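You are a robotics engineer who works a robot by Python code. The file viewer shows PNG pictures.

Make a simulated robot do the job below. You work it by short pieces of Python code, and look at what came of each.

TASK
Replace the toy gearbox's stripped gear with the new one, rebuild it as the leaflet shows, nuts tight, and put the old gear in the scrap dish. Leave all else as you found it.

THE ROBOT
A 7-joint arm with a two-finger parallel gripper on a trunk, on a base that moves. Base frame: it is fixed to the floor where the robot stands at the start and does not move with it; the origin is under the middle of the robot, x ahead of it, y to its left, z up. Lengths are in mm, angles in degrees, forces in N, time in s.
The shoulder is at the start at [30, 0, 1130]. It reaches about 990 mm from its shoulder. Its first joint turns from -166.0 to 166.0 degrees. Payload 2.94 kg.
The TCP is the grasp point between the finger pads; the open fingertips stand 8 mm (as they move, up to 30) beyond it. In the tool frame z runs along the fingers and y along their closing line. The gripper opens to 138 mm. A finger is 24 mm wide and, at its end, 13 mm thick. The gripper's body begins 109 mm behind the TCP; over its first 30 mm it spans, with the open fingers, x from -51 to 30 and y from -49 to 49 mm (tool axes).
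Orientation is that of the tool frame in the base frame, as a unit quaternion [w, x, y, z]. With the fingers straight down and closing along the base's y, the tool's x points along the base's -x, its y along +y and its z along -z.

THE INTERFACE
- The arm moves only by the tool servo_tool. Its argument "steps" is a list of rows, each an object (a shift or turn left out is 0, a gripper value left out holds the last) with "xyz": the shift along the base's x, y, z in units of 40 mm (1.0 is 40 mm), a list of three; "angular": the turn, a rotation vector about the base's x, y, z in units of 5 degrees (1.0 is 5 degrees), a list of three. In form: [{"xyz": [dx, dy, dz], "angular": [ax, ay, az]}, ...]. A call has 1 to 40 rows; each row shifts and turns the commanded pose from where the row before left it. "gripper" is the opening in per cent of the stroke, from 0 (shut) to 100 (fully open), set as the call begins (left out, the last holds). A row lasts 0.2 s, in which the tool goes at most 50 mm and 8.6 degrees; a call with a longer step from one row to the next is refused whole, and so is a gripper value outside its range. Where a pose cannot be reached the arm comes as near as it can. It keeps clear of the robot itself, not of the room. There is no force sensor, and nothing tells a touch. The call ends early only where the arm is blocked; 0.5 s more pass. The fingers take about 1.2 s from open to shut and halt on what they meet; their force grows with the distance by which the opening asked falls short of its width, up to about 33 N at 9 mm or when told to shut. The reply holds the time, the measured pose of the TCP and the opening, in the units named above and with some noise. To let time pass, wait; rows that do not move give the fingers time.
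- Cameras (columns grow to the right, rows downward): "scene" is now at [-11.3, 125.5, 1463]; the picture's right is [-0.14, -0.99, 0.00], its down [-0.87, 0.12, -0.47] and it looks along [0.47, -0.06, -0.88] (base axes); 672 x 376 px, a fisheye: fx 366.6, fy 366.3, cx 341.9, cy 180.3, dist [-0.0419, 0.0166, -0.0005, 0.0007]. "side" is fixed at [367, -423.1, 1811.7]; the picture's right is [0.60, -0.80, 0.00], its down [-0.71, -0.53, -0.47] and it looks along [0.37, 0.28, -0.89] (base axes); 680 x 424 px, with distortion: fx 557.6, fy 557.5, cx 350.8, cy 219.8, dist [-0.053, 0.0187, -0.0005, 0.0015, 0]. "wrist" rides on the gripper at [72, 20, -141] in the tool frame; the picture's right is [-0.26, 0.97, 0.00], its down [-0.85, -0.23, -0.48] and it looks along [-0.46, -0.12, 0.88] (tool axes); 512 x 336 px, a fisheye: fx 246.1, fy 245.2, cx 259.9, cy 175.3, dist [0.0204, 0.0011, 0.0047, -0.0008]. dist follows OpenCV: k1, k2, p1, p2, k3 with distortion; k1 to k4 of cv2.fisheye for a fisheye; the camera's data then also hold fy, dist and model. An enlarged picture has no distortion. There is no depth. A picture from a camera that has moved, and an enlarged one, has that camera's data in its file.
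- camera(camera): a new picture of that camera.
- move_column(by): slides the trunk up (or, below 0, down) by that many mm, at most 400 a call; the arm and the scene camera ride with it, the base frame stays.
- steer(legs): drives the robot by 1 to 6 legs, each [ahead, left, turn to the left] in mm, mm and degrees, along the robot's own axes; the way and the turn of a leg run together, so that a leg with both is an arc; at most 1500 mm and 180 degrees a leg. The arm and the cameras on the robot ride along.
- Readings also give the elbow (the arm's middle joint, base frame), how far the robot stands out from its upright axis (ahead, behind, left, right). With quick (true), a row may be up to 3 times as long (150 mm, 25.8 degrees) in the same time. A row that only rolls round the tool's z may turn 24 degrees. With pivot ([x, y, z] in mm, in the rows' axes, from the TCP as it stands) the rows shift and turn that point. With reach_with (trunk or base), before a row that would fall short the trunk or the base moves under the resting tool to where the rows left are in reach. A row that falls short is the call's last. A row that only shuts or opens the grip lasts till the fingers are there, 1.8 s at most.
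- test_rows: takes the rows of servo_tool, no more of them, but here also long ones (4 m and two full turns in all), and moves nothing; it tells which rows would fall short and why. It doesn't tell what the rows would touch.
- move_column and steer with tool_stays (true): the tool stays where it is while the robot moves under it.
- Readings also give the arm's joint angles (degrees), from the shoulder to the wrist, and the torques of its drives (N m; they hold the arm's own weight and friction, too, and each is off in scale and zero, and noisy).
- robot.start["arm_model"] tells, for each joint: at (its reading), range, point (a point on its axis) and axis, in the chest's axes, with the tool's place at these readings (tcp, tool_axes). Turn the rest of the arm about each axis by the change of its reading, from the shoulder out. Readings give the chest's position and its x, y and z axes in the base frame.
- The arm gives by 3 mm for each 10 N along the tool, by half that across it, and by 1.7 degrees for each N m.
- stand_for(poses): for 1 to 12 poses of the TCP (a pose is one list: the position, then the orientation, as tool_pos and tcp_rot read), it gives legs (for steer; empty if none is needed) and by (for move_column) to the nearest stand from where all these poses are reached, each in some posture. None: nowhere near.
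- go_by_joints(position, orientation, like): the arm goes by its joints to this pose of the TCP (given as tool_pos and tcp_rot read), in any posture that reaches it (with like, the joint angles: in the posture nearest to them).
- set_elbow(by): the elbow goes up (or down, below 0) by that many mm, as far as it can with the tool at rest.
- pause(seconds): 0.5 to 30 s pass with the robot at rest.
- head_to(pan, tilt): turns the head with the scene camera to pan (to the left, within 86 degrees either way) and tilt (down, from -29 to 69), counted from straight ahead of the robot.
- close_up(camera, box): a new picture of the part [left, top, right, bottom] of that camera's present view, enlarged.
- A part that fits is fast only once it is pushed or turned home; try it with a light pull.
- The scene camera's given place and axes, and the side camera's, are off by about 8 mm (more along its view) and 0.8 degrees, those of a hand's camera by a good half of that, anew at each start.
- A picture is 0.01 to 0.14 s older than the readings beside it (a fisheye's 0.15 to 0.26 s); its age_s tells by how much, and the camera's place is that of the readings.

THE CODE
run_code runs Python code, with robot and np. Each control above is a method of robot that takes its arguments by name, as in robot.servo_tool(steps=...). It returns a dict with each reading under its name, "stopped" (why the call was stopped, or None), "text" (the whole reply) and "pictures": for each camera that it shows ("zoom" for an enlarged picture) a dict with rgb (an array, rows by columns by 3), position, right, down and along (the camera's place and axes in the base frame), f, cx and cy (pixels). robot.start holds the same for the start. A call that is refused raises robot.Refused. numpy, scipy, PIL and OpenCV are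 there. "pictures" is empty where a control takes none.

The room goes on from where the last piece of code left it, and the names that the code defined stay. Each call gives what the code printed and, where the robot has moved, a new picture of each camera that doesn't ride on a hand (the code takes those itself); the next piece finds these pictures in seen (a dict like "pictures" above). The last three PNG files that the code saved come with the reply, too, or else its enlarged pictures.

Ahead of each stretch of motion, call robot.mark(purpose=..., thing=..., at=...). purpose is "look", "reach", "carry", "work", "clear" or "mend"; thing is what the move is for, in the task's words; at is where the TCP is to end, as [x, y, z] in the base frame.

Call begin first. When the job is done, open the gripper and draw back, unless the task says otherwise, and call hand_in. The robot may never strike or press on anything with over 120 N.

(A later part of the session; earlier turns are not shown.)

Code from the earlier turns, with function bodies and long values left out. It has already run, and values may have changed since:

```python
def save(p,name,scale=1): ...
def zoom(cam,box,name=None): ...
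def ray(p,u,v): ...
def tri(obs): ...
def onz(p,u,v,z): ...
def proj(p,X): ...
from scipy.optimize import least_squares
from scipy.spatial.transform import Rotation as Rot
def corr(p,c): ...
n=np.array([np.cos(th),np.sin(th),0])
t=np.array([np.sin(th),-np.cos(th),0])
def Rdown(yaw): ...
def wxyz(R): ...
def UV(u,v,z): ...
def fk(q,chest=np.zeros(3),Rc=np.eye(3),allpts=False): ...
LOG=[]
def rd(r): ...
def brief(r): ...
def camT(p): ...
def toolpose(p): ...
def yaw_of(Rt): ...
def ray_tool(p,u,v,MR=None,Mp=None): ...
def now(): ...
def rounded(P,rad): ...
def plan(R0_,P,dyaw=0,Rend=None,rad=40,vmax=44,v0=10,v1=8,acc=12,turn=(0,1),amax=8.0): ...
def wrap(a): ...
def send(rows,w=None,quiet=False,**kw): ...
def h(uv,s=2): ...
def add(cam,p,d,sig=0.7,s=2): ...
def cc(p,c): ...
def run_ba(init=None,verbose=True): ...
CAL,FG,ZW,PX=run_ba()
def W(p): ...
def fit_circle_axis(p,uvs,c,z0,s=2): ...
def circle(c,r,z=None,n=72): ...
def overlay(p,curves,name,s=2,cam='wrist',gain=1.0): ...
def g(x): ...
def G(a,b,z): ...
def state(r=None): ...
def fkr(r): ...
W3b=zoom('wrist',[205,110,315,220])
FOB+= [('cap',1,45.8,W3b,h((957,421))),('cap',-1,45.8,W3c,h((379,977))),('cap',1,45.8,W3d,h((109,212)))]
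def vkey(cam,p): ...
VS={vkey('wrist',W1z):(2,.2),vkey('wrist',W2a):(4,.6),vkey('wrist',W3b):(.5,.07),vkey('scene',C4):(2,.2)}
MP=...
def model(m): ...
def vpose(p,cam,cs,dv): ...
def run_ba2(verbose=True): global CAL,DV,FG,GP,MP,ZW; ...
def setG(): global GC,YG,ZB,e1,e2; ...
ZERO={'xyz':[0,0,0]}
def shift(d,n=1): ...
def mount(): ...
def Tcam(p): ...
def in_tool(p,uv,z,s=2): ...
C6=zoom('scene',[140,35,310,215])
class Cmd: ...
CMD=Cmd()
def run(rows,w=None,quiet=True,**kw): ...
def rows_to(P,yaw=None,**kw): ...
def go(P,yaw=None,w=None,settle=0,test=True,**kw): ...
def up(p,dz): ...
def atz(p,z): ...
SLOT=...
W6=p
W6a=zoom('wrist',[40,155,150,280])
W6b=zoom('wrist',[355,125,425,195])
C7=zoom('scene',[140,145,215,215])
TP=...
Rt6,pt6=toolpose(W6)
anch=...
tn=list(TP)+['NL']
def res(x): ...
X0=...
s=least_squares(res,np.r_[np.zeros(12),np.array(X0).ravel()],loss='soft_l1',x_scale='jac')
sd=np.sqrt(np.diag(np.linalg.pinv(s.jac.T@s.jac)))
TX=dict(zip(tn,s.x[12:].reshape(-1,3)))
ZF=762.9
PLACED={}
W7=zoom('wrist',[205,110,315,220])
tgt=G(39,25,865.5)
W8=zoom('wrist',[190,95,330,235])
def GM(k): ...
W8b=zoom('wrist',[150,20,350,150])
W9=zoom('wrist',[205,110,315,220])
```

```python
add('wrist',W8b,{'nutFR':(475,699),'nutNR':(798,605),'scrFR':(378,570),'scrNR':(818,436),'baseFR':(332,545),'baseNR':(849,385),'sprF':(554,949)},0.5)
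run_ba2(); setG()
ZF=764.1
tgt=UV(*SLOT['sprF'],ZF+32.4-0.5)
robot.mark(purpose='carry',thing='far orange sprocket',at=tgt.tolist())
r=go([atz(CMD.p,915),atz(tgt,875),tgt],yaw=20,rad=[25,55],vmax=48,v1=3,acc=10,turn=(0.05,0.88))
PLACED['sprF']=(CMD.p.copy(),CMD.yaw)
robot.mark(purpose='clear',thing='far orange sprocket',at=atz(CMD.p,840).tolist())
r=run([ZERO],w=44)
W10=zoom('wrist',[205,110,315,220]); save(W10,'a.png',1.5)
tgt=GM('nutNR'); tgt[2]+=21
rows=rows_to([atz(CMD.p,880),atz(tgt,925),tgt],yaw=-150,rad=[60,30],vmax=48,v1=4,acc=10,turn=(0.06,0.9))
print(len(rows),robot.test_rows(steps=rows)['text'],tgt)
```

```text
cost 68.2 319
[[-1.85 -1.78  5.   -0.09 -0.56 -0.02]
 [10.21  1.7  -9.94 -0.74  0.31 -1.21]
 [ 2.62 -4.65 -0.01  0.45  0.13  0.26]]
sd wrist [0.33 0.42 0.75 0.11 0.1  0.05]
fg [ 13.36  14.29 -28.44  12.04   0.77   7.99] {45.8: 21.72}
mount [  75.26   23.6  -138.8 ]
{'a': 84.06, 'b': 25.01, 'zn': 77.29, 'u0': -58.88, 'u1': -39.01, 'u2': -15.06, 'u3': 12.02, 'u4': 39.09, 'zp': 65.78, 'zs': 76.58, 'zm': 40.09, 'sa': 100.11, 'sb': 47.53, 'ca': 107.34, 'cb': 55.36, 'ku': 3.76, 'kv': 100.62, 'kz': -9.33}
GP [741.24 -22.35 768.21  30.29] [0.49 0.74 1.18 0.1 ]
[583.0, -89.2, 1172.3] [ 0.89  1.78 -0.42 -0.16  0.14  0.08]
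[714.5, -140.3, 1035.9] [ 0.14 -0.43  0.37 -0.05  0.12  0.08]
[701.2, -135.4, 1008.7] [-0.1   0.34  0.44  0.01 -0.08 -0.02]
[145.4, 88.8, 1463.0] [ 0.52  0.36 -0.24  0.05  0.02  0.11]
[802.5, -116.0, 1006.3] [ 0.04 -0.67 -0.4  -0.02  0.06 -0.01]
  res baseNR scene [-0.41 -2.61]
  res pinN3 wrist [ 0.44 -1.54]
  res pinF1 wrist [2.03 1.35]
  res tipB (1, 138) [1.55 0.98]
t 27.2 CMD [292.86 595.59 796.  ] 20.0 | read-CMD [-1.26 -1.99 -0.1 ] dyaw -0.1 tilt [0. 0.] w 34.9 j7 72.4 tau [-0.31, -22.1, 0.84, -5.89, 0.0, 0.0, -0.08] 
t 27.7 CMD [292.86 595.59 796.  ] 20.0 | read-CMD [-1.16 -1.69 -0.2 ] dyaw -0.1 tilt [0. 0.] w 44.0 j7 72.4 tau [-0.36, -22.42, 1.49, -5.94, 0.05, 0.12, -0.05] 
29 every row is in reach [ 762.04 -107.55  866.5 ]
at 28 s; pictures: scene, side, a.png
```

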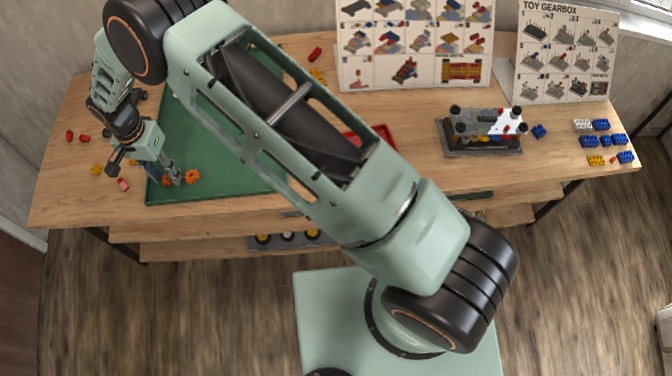

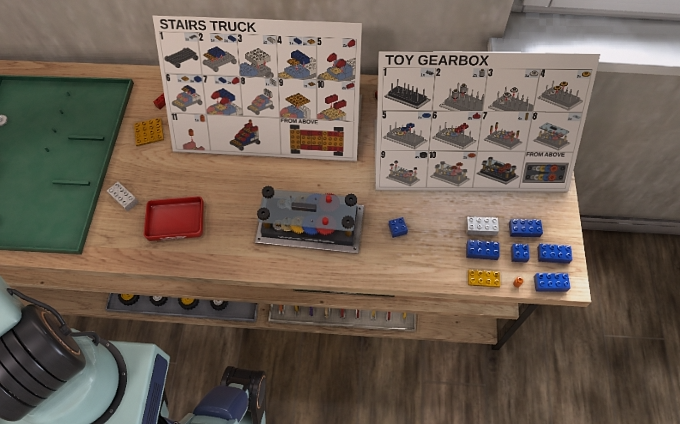

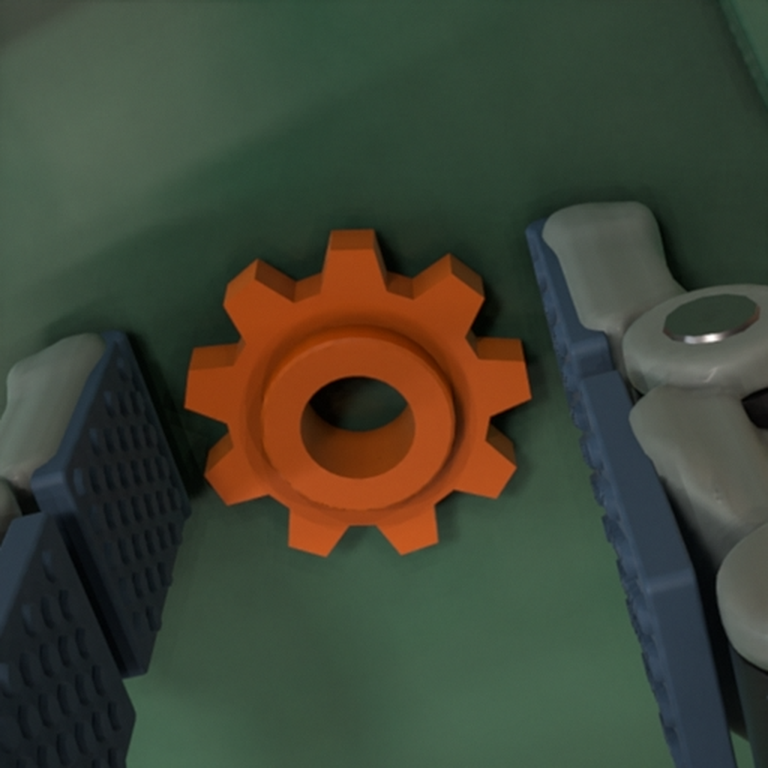

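```python
robot.mark(purpose='reach',thing='near right nut',at=tgt.tolist())
r=run(rows[:3]+rows[3:]+[ZERO]*2,w=41)
print(r['joint angles'],r["joints allow a turn about the tool's z of"])
Rt,pt,p=state()
W11=zoom('wrist',[190,95,330,235])
overlay(W11,[circle(GM('nutNR'),12.5),circle(GM('nutNR'),3),circle(GM('nutNR'),12.5,GM('nutNR')[2]-10),GM('baseNR'),GM('scrNR'),GM('pinN3'),GM('scrFR'),circle(GM('nutFR'),3)],'a.png',gain=1.5)
W11b=zoom('wrist',[150,20,370,250]); save(W11b,'b.png',2)
```

```text
t 34.0 CMD [ 762.04 -107.55  866.5 ] -150.0 | read-CMD [-0.04  0.65  0.5 ] dyaw 0.0 tilt [-0.14  0.08] w 40.8 j7 114.1 tau [-0.55, -19.36, -3.42, -4.89, 0.08, -0.07, -0.13] 
[23.0, 46.5, -32.2, 96.0, 31.9, 47.1, 114.1] [80.0, -350.0]
TCP [ 762.91 -107.46  866.93] g [ 84.43 -24.2  866.93] yaw -150.1 tilt [-0.2   0.08]
at 34 s; pictures: scene, side, a.png, b.png
```

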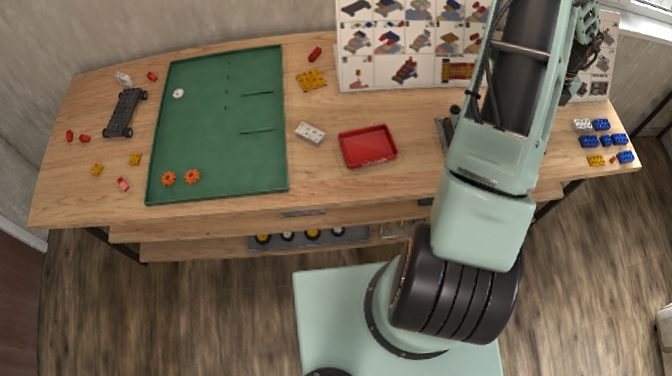

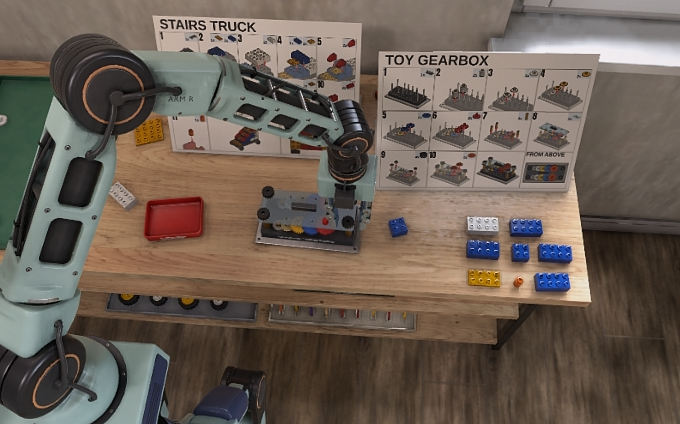

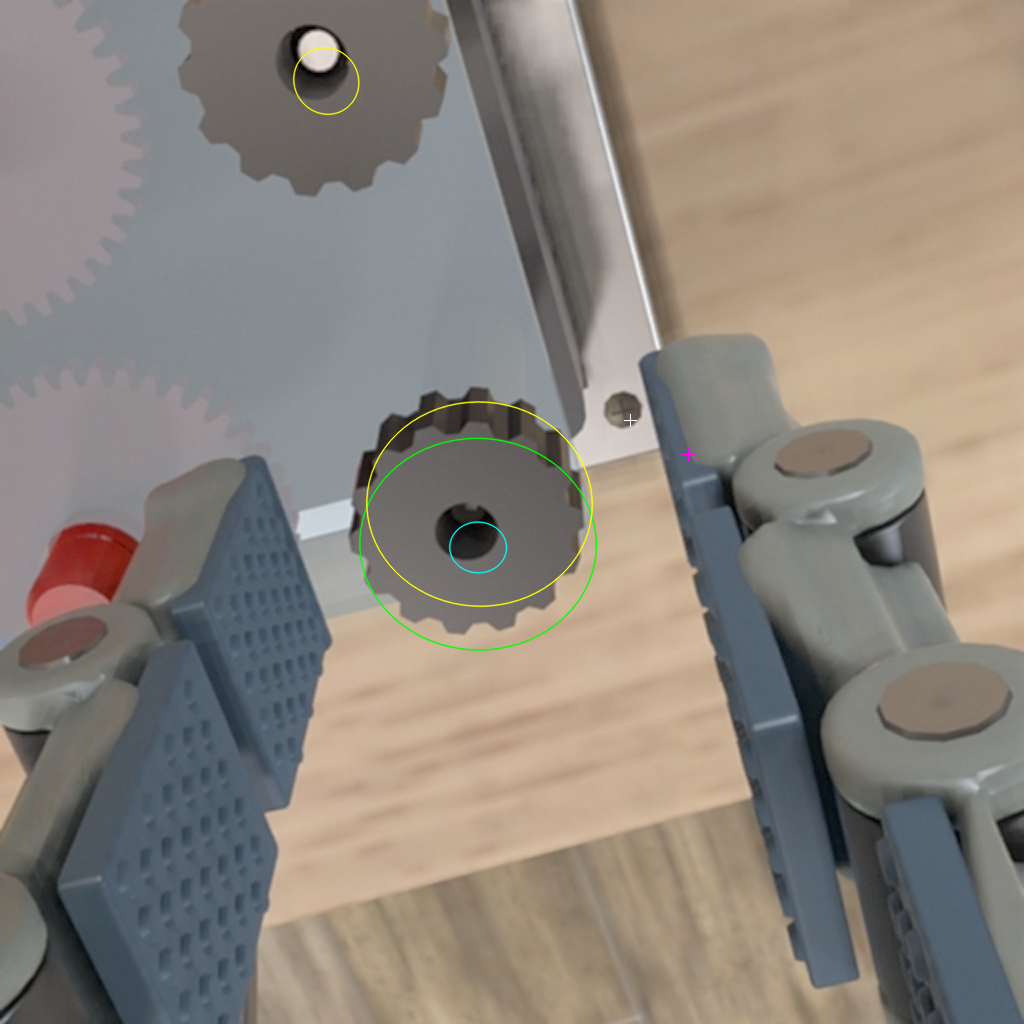

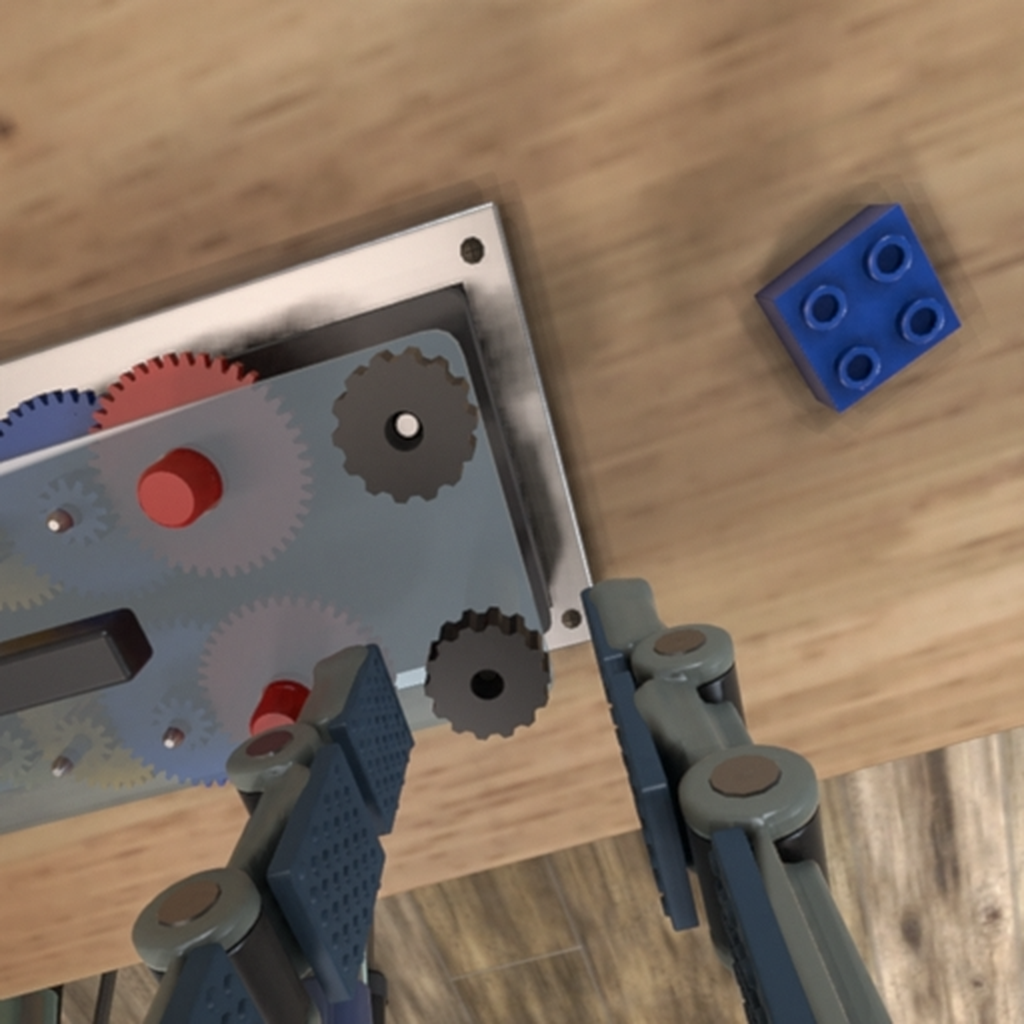

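```python
add('wrist',W11,{'nutNR':(466,531),'nutFR':(313,63),'scrNR':(622,409)},0.6)
add('wrist',W11b,{'nutNR':(487,685),'nutFR':(404,431),'scrFR':(471,250),'baseFR':(493,203),'scrNR':(571,618),'pinF3':(54,524),'pinN3':(170,742),'pinN2':(58,771)},0.5)
FOB+=[('cap',1,40.8,W11,h((823,452))),('cap',-1,40.8,W11,h((63,642)))]
VS[vkey('wrist',W11)]=(.7,.1)
run_ba2(); setG()
zt=toolpose(W11)[1][2]+DV[vkey('wrist',W11)][2]-GM('nutNR')[2]
print('nut in tool',in_tool(W11,(466,531),zt), 'model',GM('nutNR'),'CMD',CMD.p)
```

```text
cost 72.9 351
[[-2.08 -1.6   5.2  -0.07 -0.57 -0.01]
 [ 9.26  2.26 -9.72 -0.73  0.31 -1.2 ]
 [ 2.65 -4.77  0.43  0.39  0.13  0.27]]
sd wrist [0.27 0.39 0.73 0.09 0.08 0.05]
fg [ 13.25  14.2  -28.18  12.01   0.65   7.98] {40.8: 21.82, 45.8: 21.59}
mount [  75.16   23.61 -138.35]
{'a': 84.14, 'b': 25.03, 'zn': 77.31, 'u0': -58.91, 'u1': -39.03, 'u2': -15.05, 'u3': 12.03, 'u4': 39.12, 'zp': 65.77, 'zs': 76.58, 'zm': 40.1, 'sa': 100.17, 'sb': 47.58, 'ca': 107.42, 'cb': 55.41, 'ku': 3.76, 'kv': 100.69, 'kz': -9.33}
GP [741.52 -21.58 767.39  30.28] [0.48 0.64 1.09 0.09]
[583.0, -89.2, 1172.3] [ 0.76  2.38 -0.6  -0.16  0.17  0.08]
[714.5, -140.3, 1035.9] [ 0.29  0.02  0.08 -0.08  0.15  0.09]
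[701.2, -135.4, 1008.7] [ 0.01  0.76  0.16  0.   -0.07 -0.02]
[145.4, 88.8, 1463.0] [ 0.84  0.45 -0.31  0.06  0.    0.11]
[802.5, -116.0, 1006.3] [ 0.46 -0.24 -0.64 -0.04  0.05 -0.01]
[835.8, -89.1, 1007.7] [-0.57 -0.79  0.44 -0.    0.05  0.01]
  res baseNR scene [-0.37 -2.67]
  res pinN3 wrist [ 0.42 -1.53]
  res pinF1 wrist [1.95 1.24]
  res tipB (1, 138) [1.82 0.72]
nut in tool [ 0.76 -1.14 22.67] model [ 762.33 -106.86  844.7 ] CMD [ 762.04 -107.55  866.5 ]
at 34 s; pictures: none, as the robot has not moved
```

```python
def tshift(x,y,z=0): # tool-frame x,y offset and base z
    d=CMD.R@np.array([x,y,0.]); d[2]=z; return d
def roll(deg,step=23.5):
    n_=int(np.ceil(abs(deg)/step)); return [{'xyz':[0,0,0],'angular':[0,0,deg/n_/5]} for _ in range(n_)]
r=run(shift(tshift(0.76,-1.14,-1.3)))
r=run([ZERO],w=10)
N0=zoom('wrist',[215,125,305,215]); save(N0,'a.png',1.5)
robot.mark(purpose='work',thing='near right nut (unscrew)',at=CMD.p.tolist())
rows=roll(12,12)+roll(310)
print(robot.test_rows(steps=rows)['text'])
r=run(rows+[ZERO]); print(r['joint angles'],r["joints allow a turn about the tool's z of"])
Rt,pt,p=state()
N1=zoom('wrist',[215,125,305,215]); save(N1,'b.png',1.5)
N1b=zoom('wrist',[150,20,370,250]); save(N1b,'c.png',2)
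```

```text
t 34.5 CMD [ 762.13 -106.18  865.2 ] -150.0 | read-CMD [0.67 0.98 1.  ] dyaw 0.0 tilt [-0.03  0.11] w 40.8 j7 114.1 tau [-0.52, -18.53, -3.76, -4.85, 0.06, -0.05, -0.12] 
t 35.3 CMD [ 762.13 -106.18  865.2 ] -150.0 | read-CMD [0.77 0.98 0.9 ] dyaw 0.0 tilt [-0.03  0.11] w 24.5 j7 114.1 tau [-0.31, -19.2, -3.45, -4.67, -0.05, 0.02, -0.07] 
every row is in reach
t 38.7 CMD [ 762.13 -106.18  865.2 ] 172.0 | read-CMD [-0.43 -0.32  2.1 ] dyaw -0.0 tilt [-0.23  0.02] w 24.5 j7 -153.7 tau [-0.27, -17.95, 5.94, -5.23, -0.15, -0.77, -0.08] 
[75.7, 50.7, 42.9, 96.1, -42.6, 51.1, -153.7] [360.0, -30.0]
TCP [ 761.82 -106.61  866.94] g [ 83.67 -25.34 866.94] yaw 171.93 tilt [-0.28 -0.01]
at 39 s; pictures: scene, side, a.png, b.png, c.png
```

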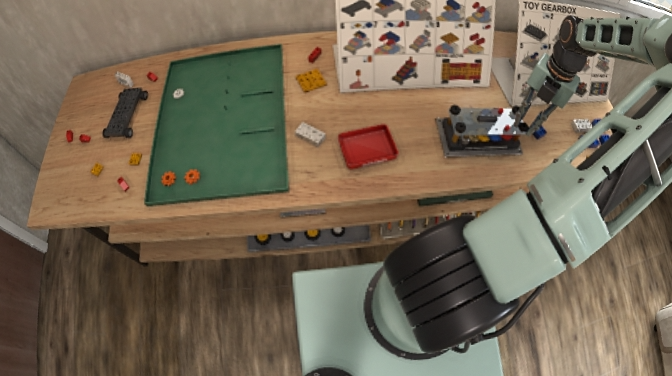

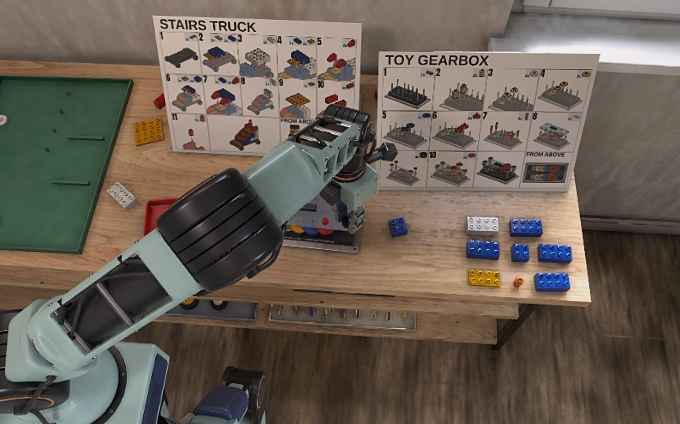

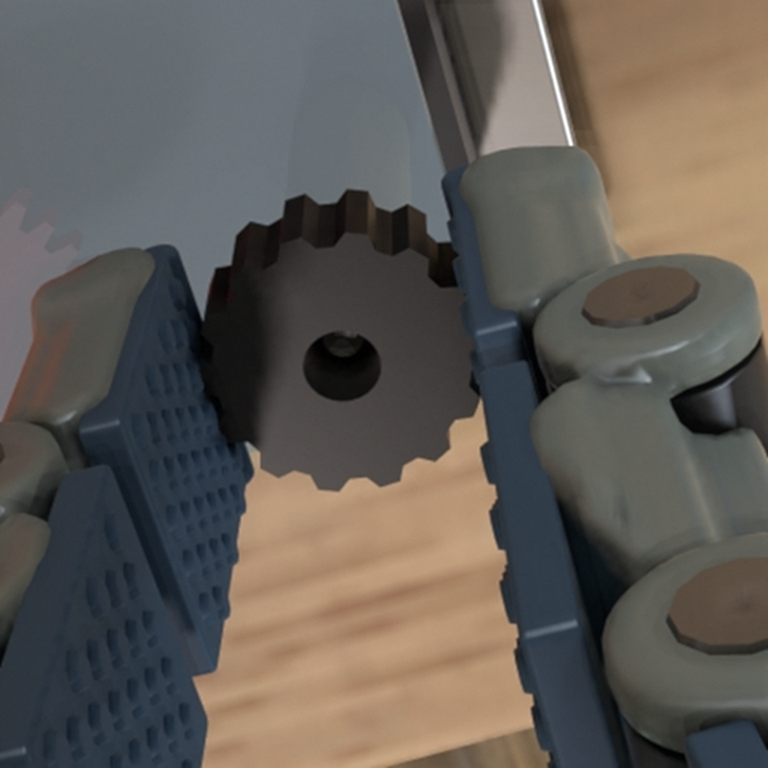

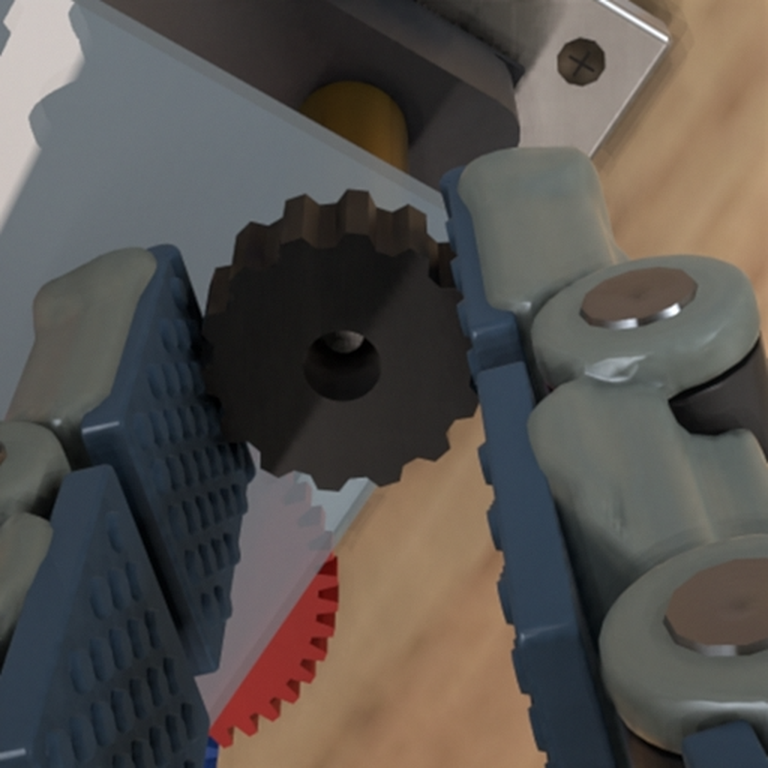

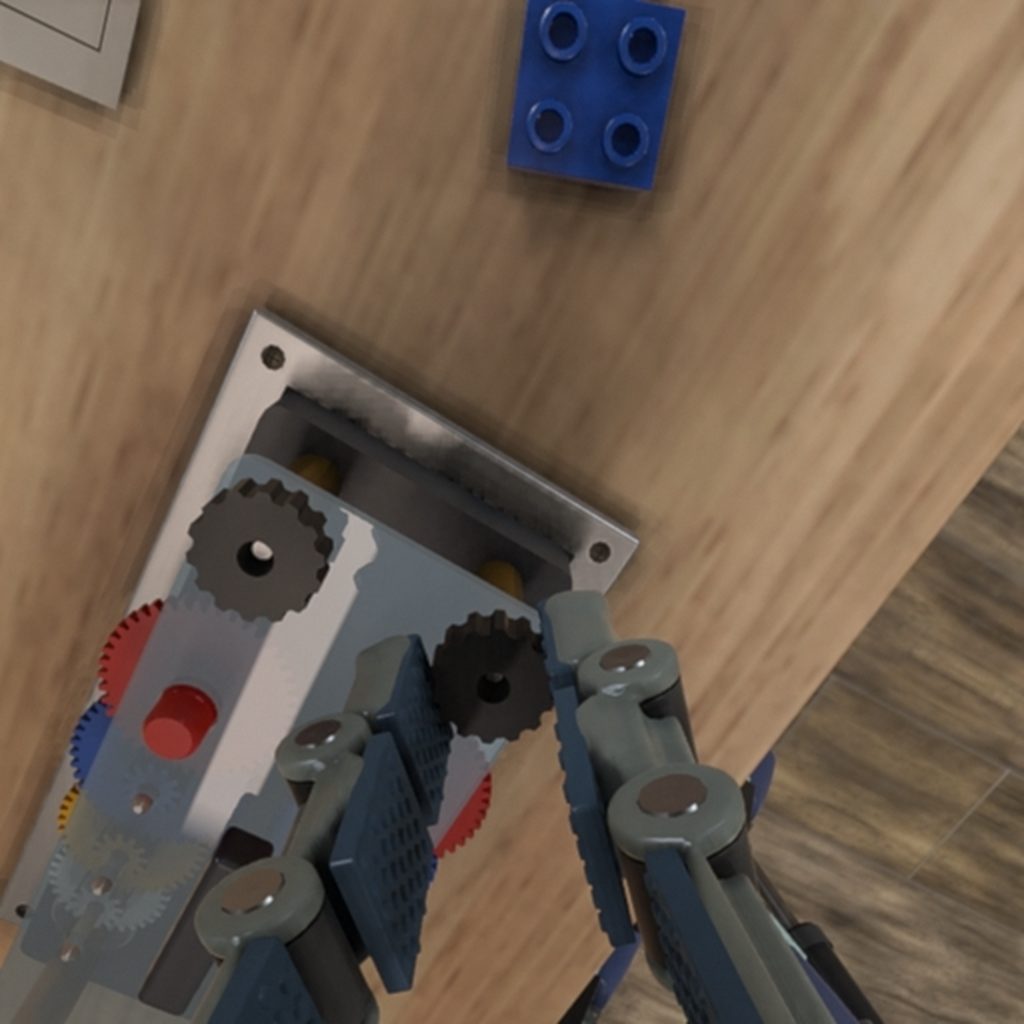

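```python
add('wrist',N1b,{'nutFR':(256,559),'scrFR':(273,356),'baseFR':(255,310),'scrNR':(599,552),'baseNR':(639,542),'pinF3':(139,807),'pinF2':(97,889),'pinF1':(66,956)},0.5)
VS[vkey('wrist',N1b)]=(.7,.1)
r=run(shift([0,0,3.5])+[ZERO])
Rt,pt,p=state()
N2=zoom('wrist',[215,125,305,215]); save(N2,'a.png',1.5)
z=zoom('side',[383,72,403,102]); save(z,'b.png',1.5)
```

```text
t 39.2 CMD [ 762.13 -106.18  868.7 ] 172.0 | read-CMD [-0.33 -0.32 -1.4 ] dyaw -0.0 tilt [-0.23  0.02] w 24.5 j7 -153.8 tau [-1.22, -21.04, 6.57, -6.84, 0.07, -0.45, 0.01] 
TCP [ 761.9  -106.58  866.91] g [ 83.68 -25.27 866.91] yaw 171.94 tilt [-0.33  0.01]
at 39 s; pictures: scene, side, a.png, b.png
```

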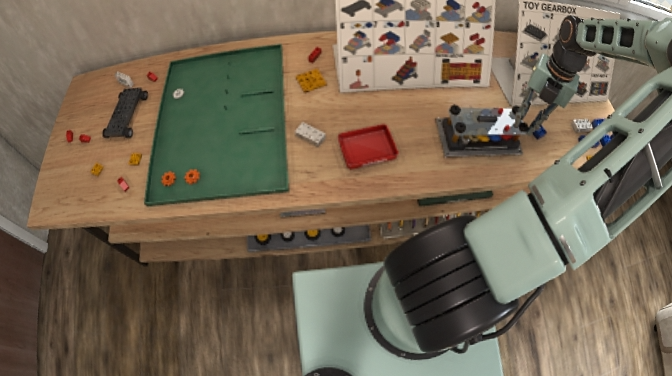

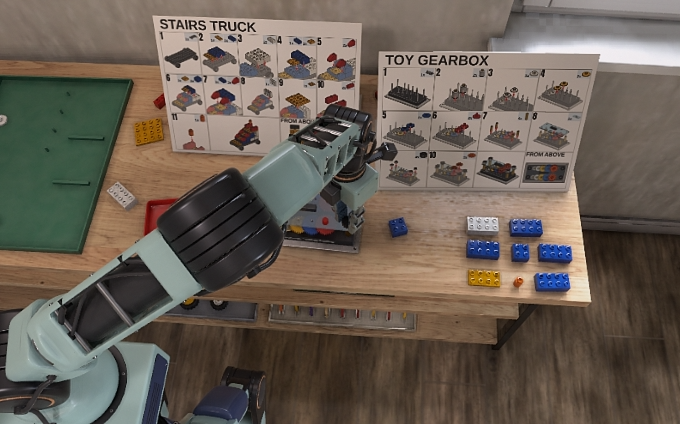

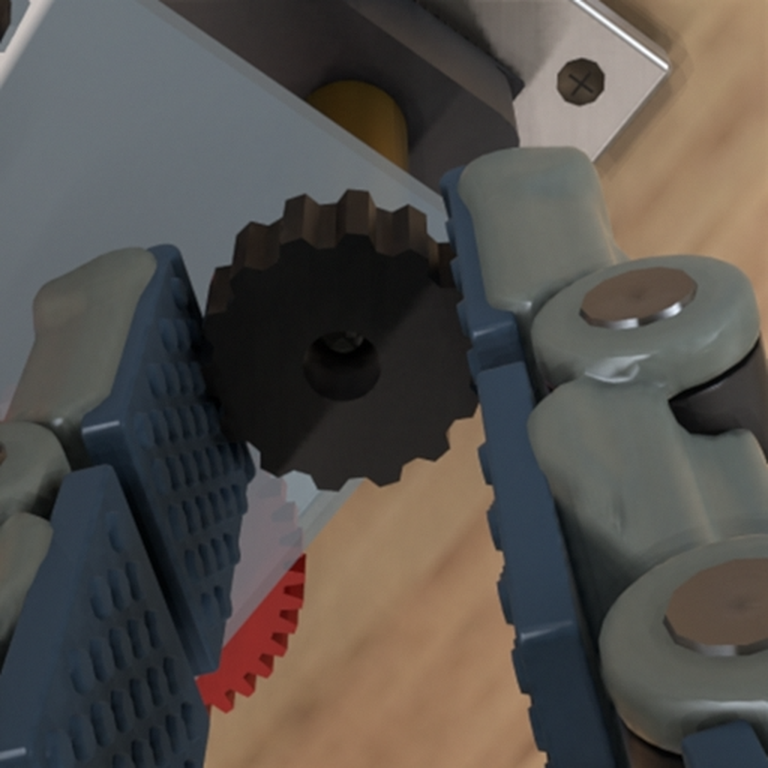

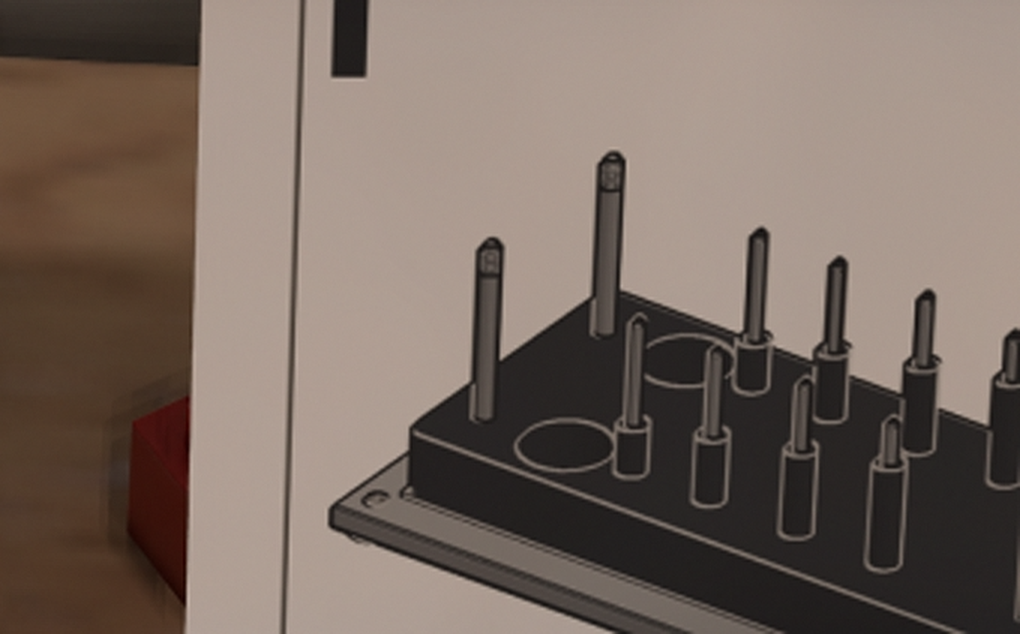

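```python
def stroke(deg,dz=0,settle=0):
    s_=np.sign(deg)
    return [{'xyz':[0,0,dz/40],'angular':[0,0,s_*8/5]}]+roll(deg-s_*20)+roll(s_*12,12)+[ZERO]*settle
def unscrew_cycle(deg=342,dz_back=-1.3,dz_up=2.5):
    run([ZERO],w=34)
    run(stroke(-deg,dz_back))
    run([ZERO],w=10)
    return run(stroke(deg,dz_up,settle=2))
robot.mark(purpose='work',thing='near right nut (unscrew)',at=up(CMD.p,1.2).tolist())
r=unscrew_cycle()
Rt,pt,p=state()
N3=zoom('wrist',[215,125,305,215]); save(N3,'a.png',1.5)
```

```text
t 40.5 CMD [ 762.13 -106.18  868.7 ] 172.0 | read-CMD [-0.73  0.48 -0.8 ] dyaw -0.1 tilt [0.24 0.21] w 33.5 j7 -153.9 tau [-0.22, -19.17, 5.1, -4.22, 0.04, -0.07, -0.06] 
t 44.1 CMD [ 762.13 -106.18  867.4 ] -170.0 | read-CMD [-0.03 -1.12 -0.3 ] dyaw -0.7 tilt [0.32 0.26] w 33.5 j7 131.9 tau [-0.58, -18.19, -4.59, -5.2, 0.12, 0.09, -0.02] 
t 44.8 CMD [ 762.13 -106.18  867.4 ] -170.0 | read-CMD [-0.03 -1.32 -0.4 ] dyaw -0.1 tilt [0.22 0.13] w 24.5 j7 131.5 tau [-0.29, -19.29, -4.7, -4.53, 0.02, -0.04, -0.06] 
t 48.5 CMD [ 762.13 -106.18  869.9 ] 172.0 | read-CMD [ 0.07 -0.82 -2.  ] dyaw -0.1 tilt [ 0.11 -0.12] w 24.5 j7 -153.7 tau [0.18, -21.13, 5.39, -5.61, -0.17, -0.32, -0.02] 
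TCP [ 763.1  -106.51  867.84] g [ 84.22 -24.19 867.84] yaw 171.89 tilt [-0.02 -0.15]
at 49 s; pictures: scene, side, a.png
```

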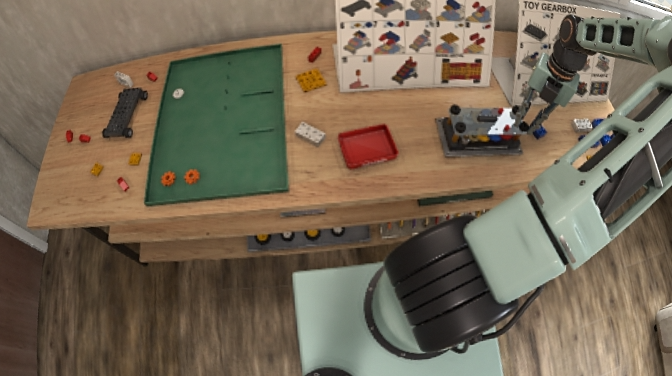

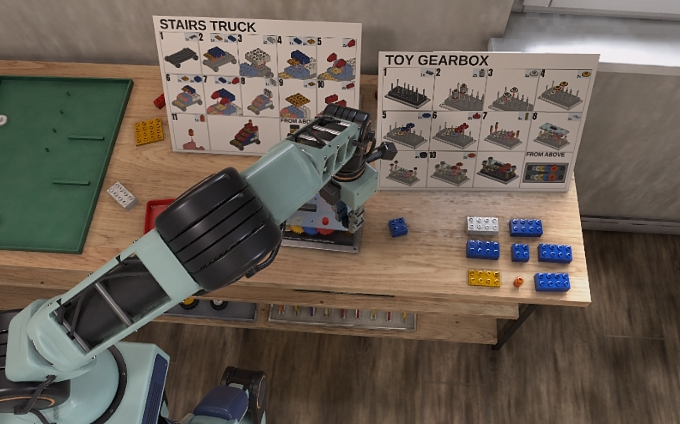

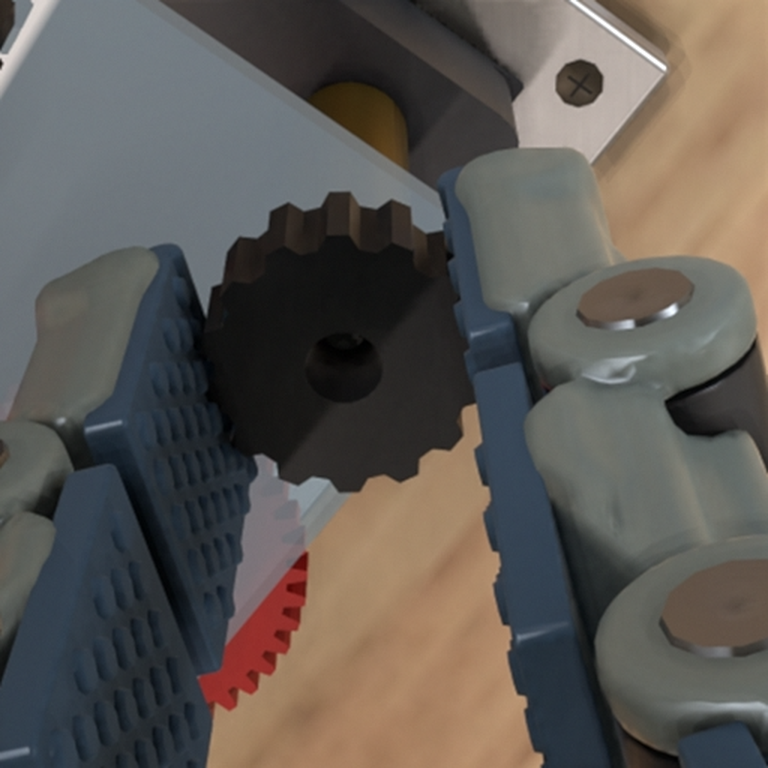

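```python
turned=322+342
robot.mark(purpose='work',thing='near right nut (unscrew)',at=up(CMD.p,1).tolist())
for i in range(2):
    r=unscrew_cycle(342,-1.5,2.5); turned+=342
    Rt,pt,p=state()
    N=zoom('wrist',[215,125,305,215]); save(N,'abc'[i]+'.png',1.5)
    if r['joint torques'][1]>-20.1: print('free?'); break
print(turned)
```

```text
t 49.3 CMD [ 762.13 -106.18  869.9 ] 172.0 | read-CMD [-0.13  0.38 -0.9 ] dyaw -0.1 tilt [ 0.11 -0.12] w 34.0 j7 -153.7 tau [-0.3, -18.14, 5.15, -4.45, 0.06, 0.15, -0.11] 
t 52.9 CMD [ 762.13 -106.18  868.4 ] -170.0 | read-CMD [ 1.07 -1.32  0.5 ] dyaw -0.7 tilt [0.1  0.12] w 34.0 j7 131.3 tau [-0.24, -18.45, -4.02, -5.34, -0.13, 0.14, -0.06] 
t 53.9 CMD [ 762.13 -106.18  868.4 ] -170.0 | read-CMD [ 0.47  0.78 -1.3 ] dyaw -0.0 tilt [0.11 0.01] w 24.2 j7 130.8 tau [0.09, -18.94, -5.17, -4.96, -0.11, -0.19, -0.07] 
t 57.6 CMD [ 762.13 -106.18  870.9 ] 172.0 | read-CMD [ 0.17 -0.32 -2.  ] dyaw -0.1 tilt [ 0.23 -0.02] w 24.2 j7 -153.9 tau [-1.69, -20.12, 6.49, -4.01, 0.63, -0.04, -0.01] 
TCP [ 763.74 -106.07  870.09] g [ 84.17 -23.42 870.09] yaw 171.89 tilt [ 0.28 -0.13]
t 58.4 CMD [ 762.13 -106.18  870.9 ] 172.0 | read-CMD [-0.33  0.08 -1.3 ] dyaw -0.1 tilt [ 0.23 -0.02] w 34.3 j7 -153.9 tau [-0.54, -17.95, 4.74, -5.24, 0.01, 0.03, -0.01] 
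t 62.0 CMD [ 762.13 -106.18  869.4 ] -170.0 | read-CMD [ 0.27 -0.12 -0.2 ] dyaw -0.4 tilt [0.22 0.13] w 34.3 j7 131.2 tau [-0.62, -18.43, -3.96, -5.0, 0.01, 0.02, -0.12] 
t 62.8 CMD [ 762.13 -106.18  869.4 ] -170.0 | read-CMD [ 0.57  0.08 -0.2 ] dyaw -0.2 tilt [-0.01  0.11] w 24.2 j7 131.6 tau [-0.33, -18.9, -3.99, -4.7, 0.0, 0.05, -0.07] 
t 66.5 CMD [ 762.13 -106.18  871.9 ] 172.0 | read-CMD [ 0.57  0.38 -1.9 ] dyaw -0.1 tilt [0.01 0.11] w 24.2 j7 -154.0 tau [-0.45, -21.73, 6.22, -6.36, -0.19, 0.07, -0.04] 
TCP [ 763.5  -106.19  871.3 ] g [ 84.15 -23.68 871.3 ] yaw 171.81 tilt [-0.07  0.02]
1348
at 67 s; pictures: scene, side, a.png, b.png
```

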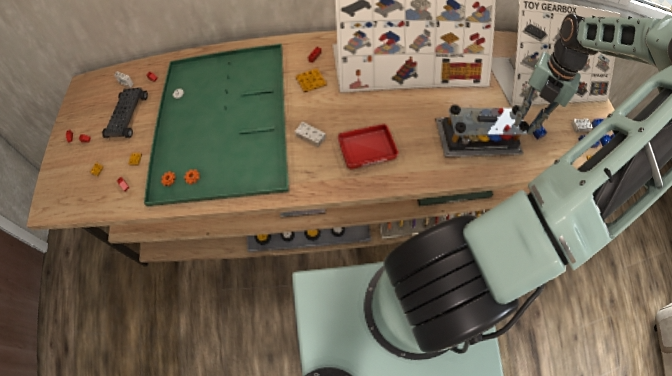

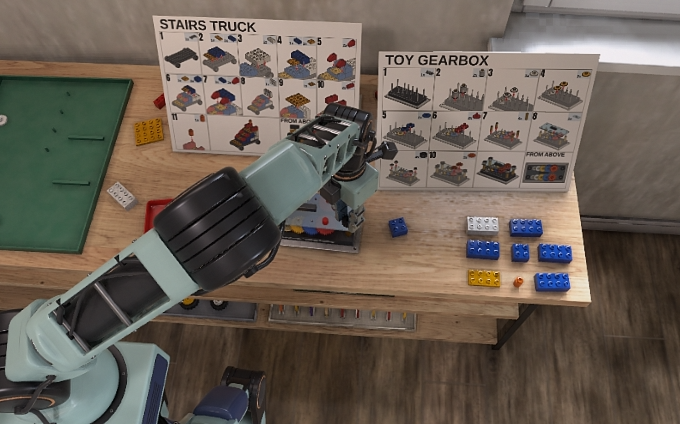

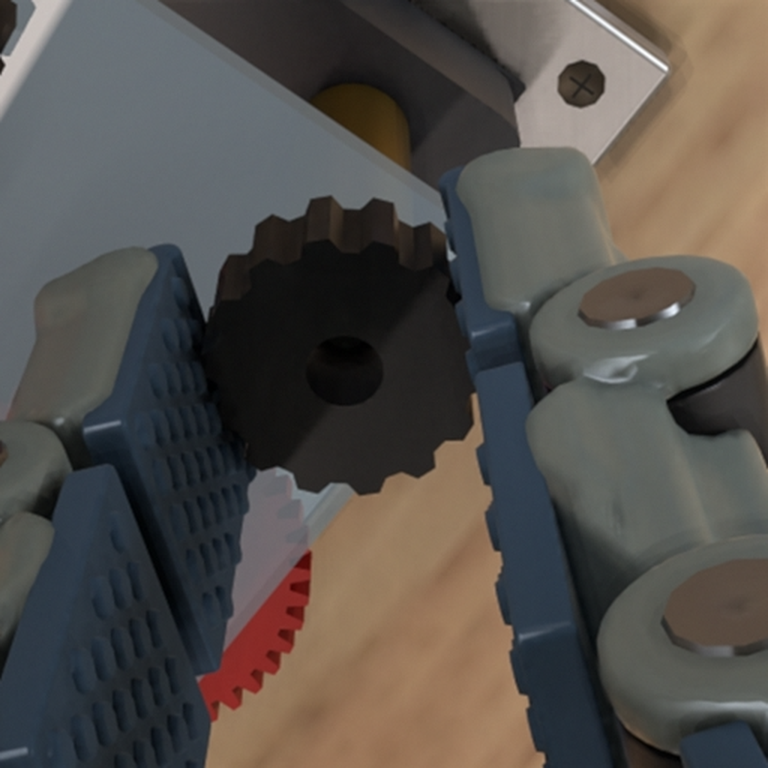

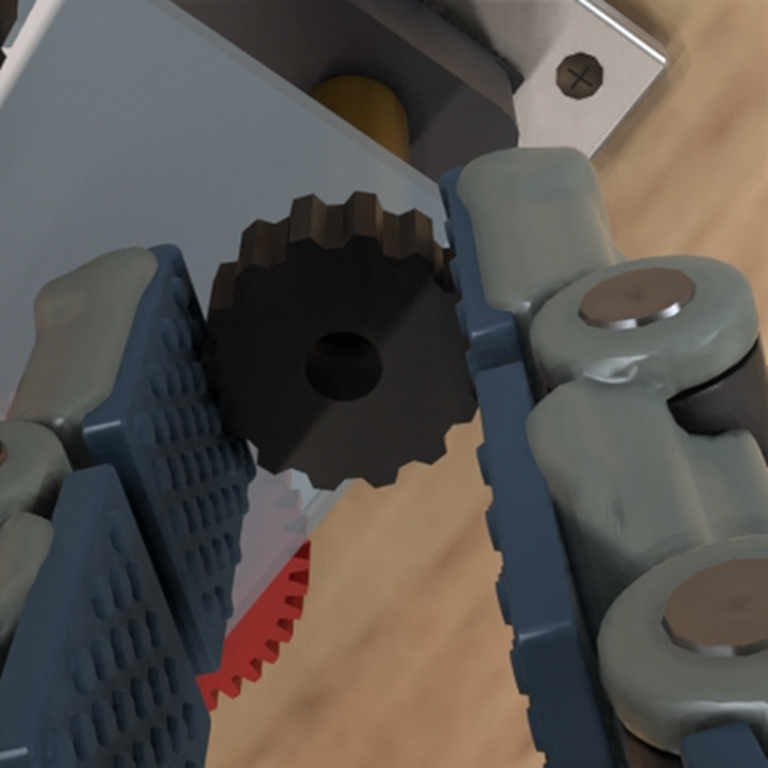

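```python
def jac(r):
    q=np.array(r['joint angles'],float); Rc=np.array(r['chest axes']).T; c=np.array(r['chest position'])
    p0,R0_=fk(q,c,Rc); J=np.zeros((6,7))
    for i in range(7):
        q2=q.copy(); q2[i]+=0.01; p1,R1=fk(q2,c,Rc)
        J[:3,i]=(p1-p0)/1000/np.radians(0.01); J[3:,i]=Rot.from_matrix(R1@R0_.T).as_rotvec()/np.radians(0.01)
    return J
SIG=np.array([.3,.5,.4,.4,.1,.1,.05])
def force(r,base):
    J=jac(r); dt=np.array(r['joint torques'])-np.array(base)
    A=np.vstack([J.T/SIG[:,None],np.diag([0,0,0,1/.15,1/.15,1/1.])]); b=np.r_[dt/SIG,np.zeros(6)]
    return np.linalg.lstsq(A,b,rcond=None)[0]   # what the tool exerts
BASE=np.array([-0.35,-18.4,5.0,-4.65,0.04,0.04,-0.06])
for r_ in LOG:
    if abs(r_['joint angles'][6]+153.8)<1: print(r_['time_s'],r_['gripper_width'],force(r_,BASE))
robot.mark(purpose='work',thing='near right nut (unscrew)',at=up(CMD.p,1).tolist())
for i in range(2):
    r=unscrew_cycle(342,-1.5,2.5); turned+=342
    Rt,pt,p=state(); F=force(r,BASE); print('F',F)
    N=zoom('wrist',[215,125,305,215]); save(N,'abc'[i]+'.png',1.5)
    if F[2]<2.2: print('free?'); break
print(turned)
```

```text
38.7 24.5 [ 2.81 -0.02 -1.7   0.06 -0.05  0.02]
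39.2 24.5 [ 2.04  0.83  5.4  -0.06  0.05 -0.07]
40.5 33.5 [-0.1   0.02  0.59  0.01 -0.08  0.  ]
48.5 24.5 [ 1.06 -0.92  3.75  0.03 -0.09 -0.04]
49.3 34.0 [-0.44  0.07 -0.01  0.01  0.    0.05]
57.6 24.2 [-0.95  2.74  3.69 -0.03 -0.06 -0.05]
58.4 34.3 [ 0.55 -0.09 -0.56 -0.04  0.07 -0.05]
66.5 24.2 [ 0.31 -0.33  6.88 -0.12  0.02 -0.  ]
t 67.2 CMD [ 762.13 -106.18  871.9 ] 172.0 | read-CMD [ 0.77 -0.92 -0.4 ] dyaw -0.1 tilt [0.01 0.11] w 34.3 j7 -154.1 tau [-0.21, -18.83, 4.92, -4.51, 0.02, -0.05, 0.01] 
t 70.8 CMD [ 762.13 -106.18  870.4 ] -170.0 | read-CMD [-1.23 -0.92 -0.5 ] dyaw -0.5 tilt [ 0.35 -0.09] w 34.3 j7 131.8 tau [-0.09, -19.01, -4.44, -5.4, -0.13, 0.06, -0.1] 
t 71.5 CMD [ 762.13 -106.18  870.4 ] -170.0 | read-CMD [-1.03 -0.92 -0.5 ] dyaw -0.4 tilt [ 0.24 -0.09] w 24.2 j7 131.8 tau [0.13, -18.52, -4.8, -5.72, -0.07, -0.24, -0.08] 
t 75.2 CMD [ 762.13 -106.18  872.9 ] 172.0 | read-CMD [-0.13 -1.52 -0.1 ] dyaw -0.0 tilt [ 0. -0.] w 24.2 j7 -154.4 tau [-0.45, -18.3, 4.66, -4.93, 0.06, 0.04, -0.01] 
TCP [ 763.79 -107.24  874.07] g [ 85.2  -23.96 874.07] yaw 171.86 tilt [-0.11  0.07]
F [ 0.21 -0.06 -0.27 -0.01  0.03 -0.05]
free?
1690
at 75 s; pictures: scene, side, a.png
```

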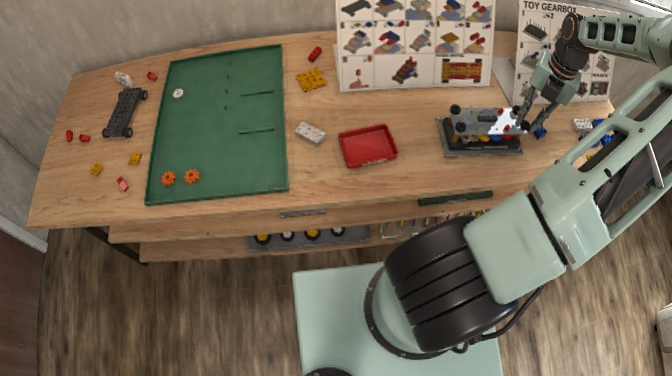

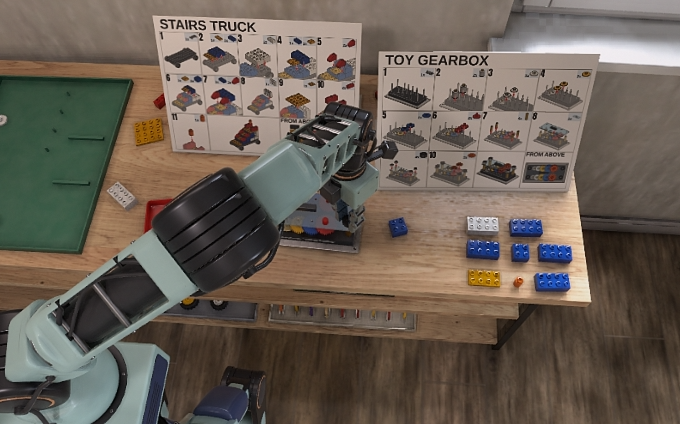

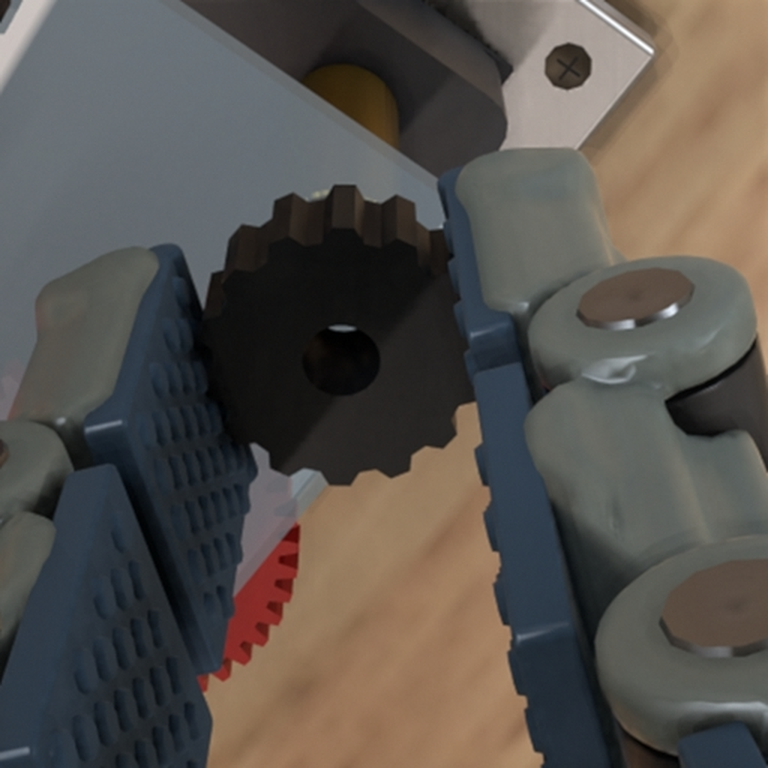

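```python
tgt=UV(*SLOT['nutNR'],ZF+44)
robot.mark(purpose='carry',thing='near right nut',at=atz(tgt,ZF+35).tolist())
r=run(shift([0,0,3])+shift([0,0,14],2))
print(force(r,BASE))
r=go([atz(CMD.p,920),atz(tgt,875),tgt],yaw=10,rad=[25,55],vmax=48,v1=4,acc=10,turn=(0.03,0.92),settle=1)
N=zoom('wrist',[215,125,305,215]); save(N,'a.png',1.5); N5=N
C8=zoom('scene',[180,125,240,185]); save(C8,'b.png',1.5)
```

```text
t 76.2 CMD [ 762.13 -106.18  889.9 ] 172.0 | read-CMD [-1.13 -0.42 -0.3 ] dyaw -0.3 tilt [-0.11  0.01] w 24.2 j7 -154.9 tau [-0.62, -17.85, 4.91, -5.2, 0.02, 0.1, -0.09] 
[ 0.27  0.04 -0.28 -0.02  0.08  0.03]
t 82.0 CMD [412.94 524.53 808.1 ] 10.0 | read-CMD [-0.94 -0.83 -0.7 ] dyaw -0.1 tilt [0.1  0.12] w 24.2 j7 69.7 tau [0.08, -21.05, 0.97, -5.12, 0.03, 0.08, -0.09]
at 82 s; pictures: scene, side, a.png, b.png
```

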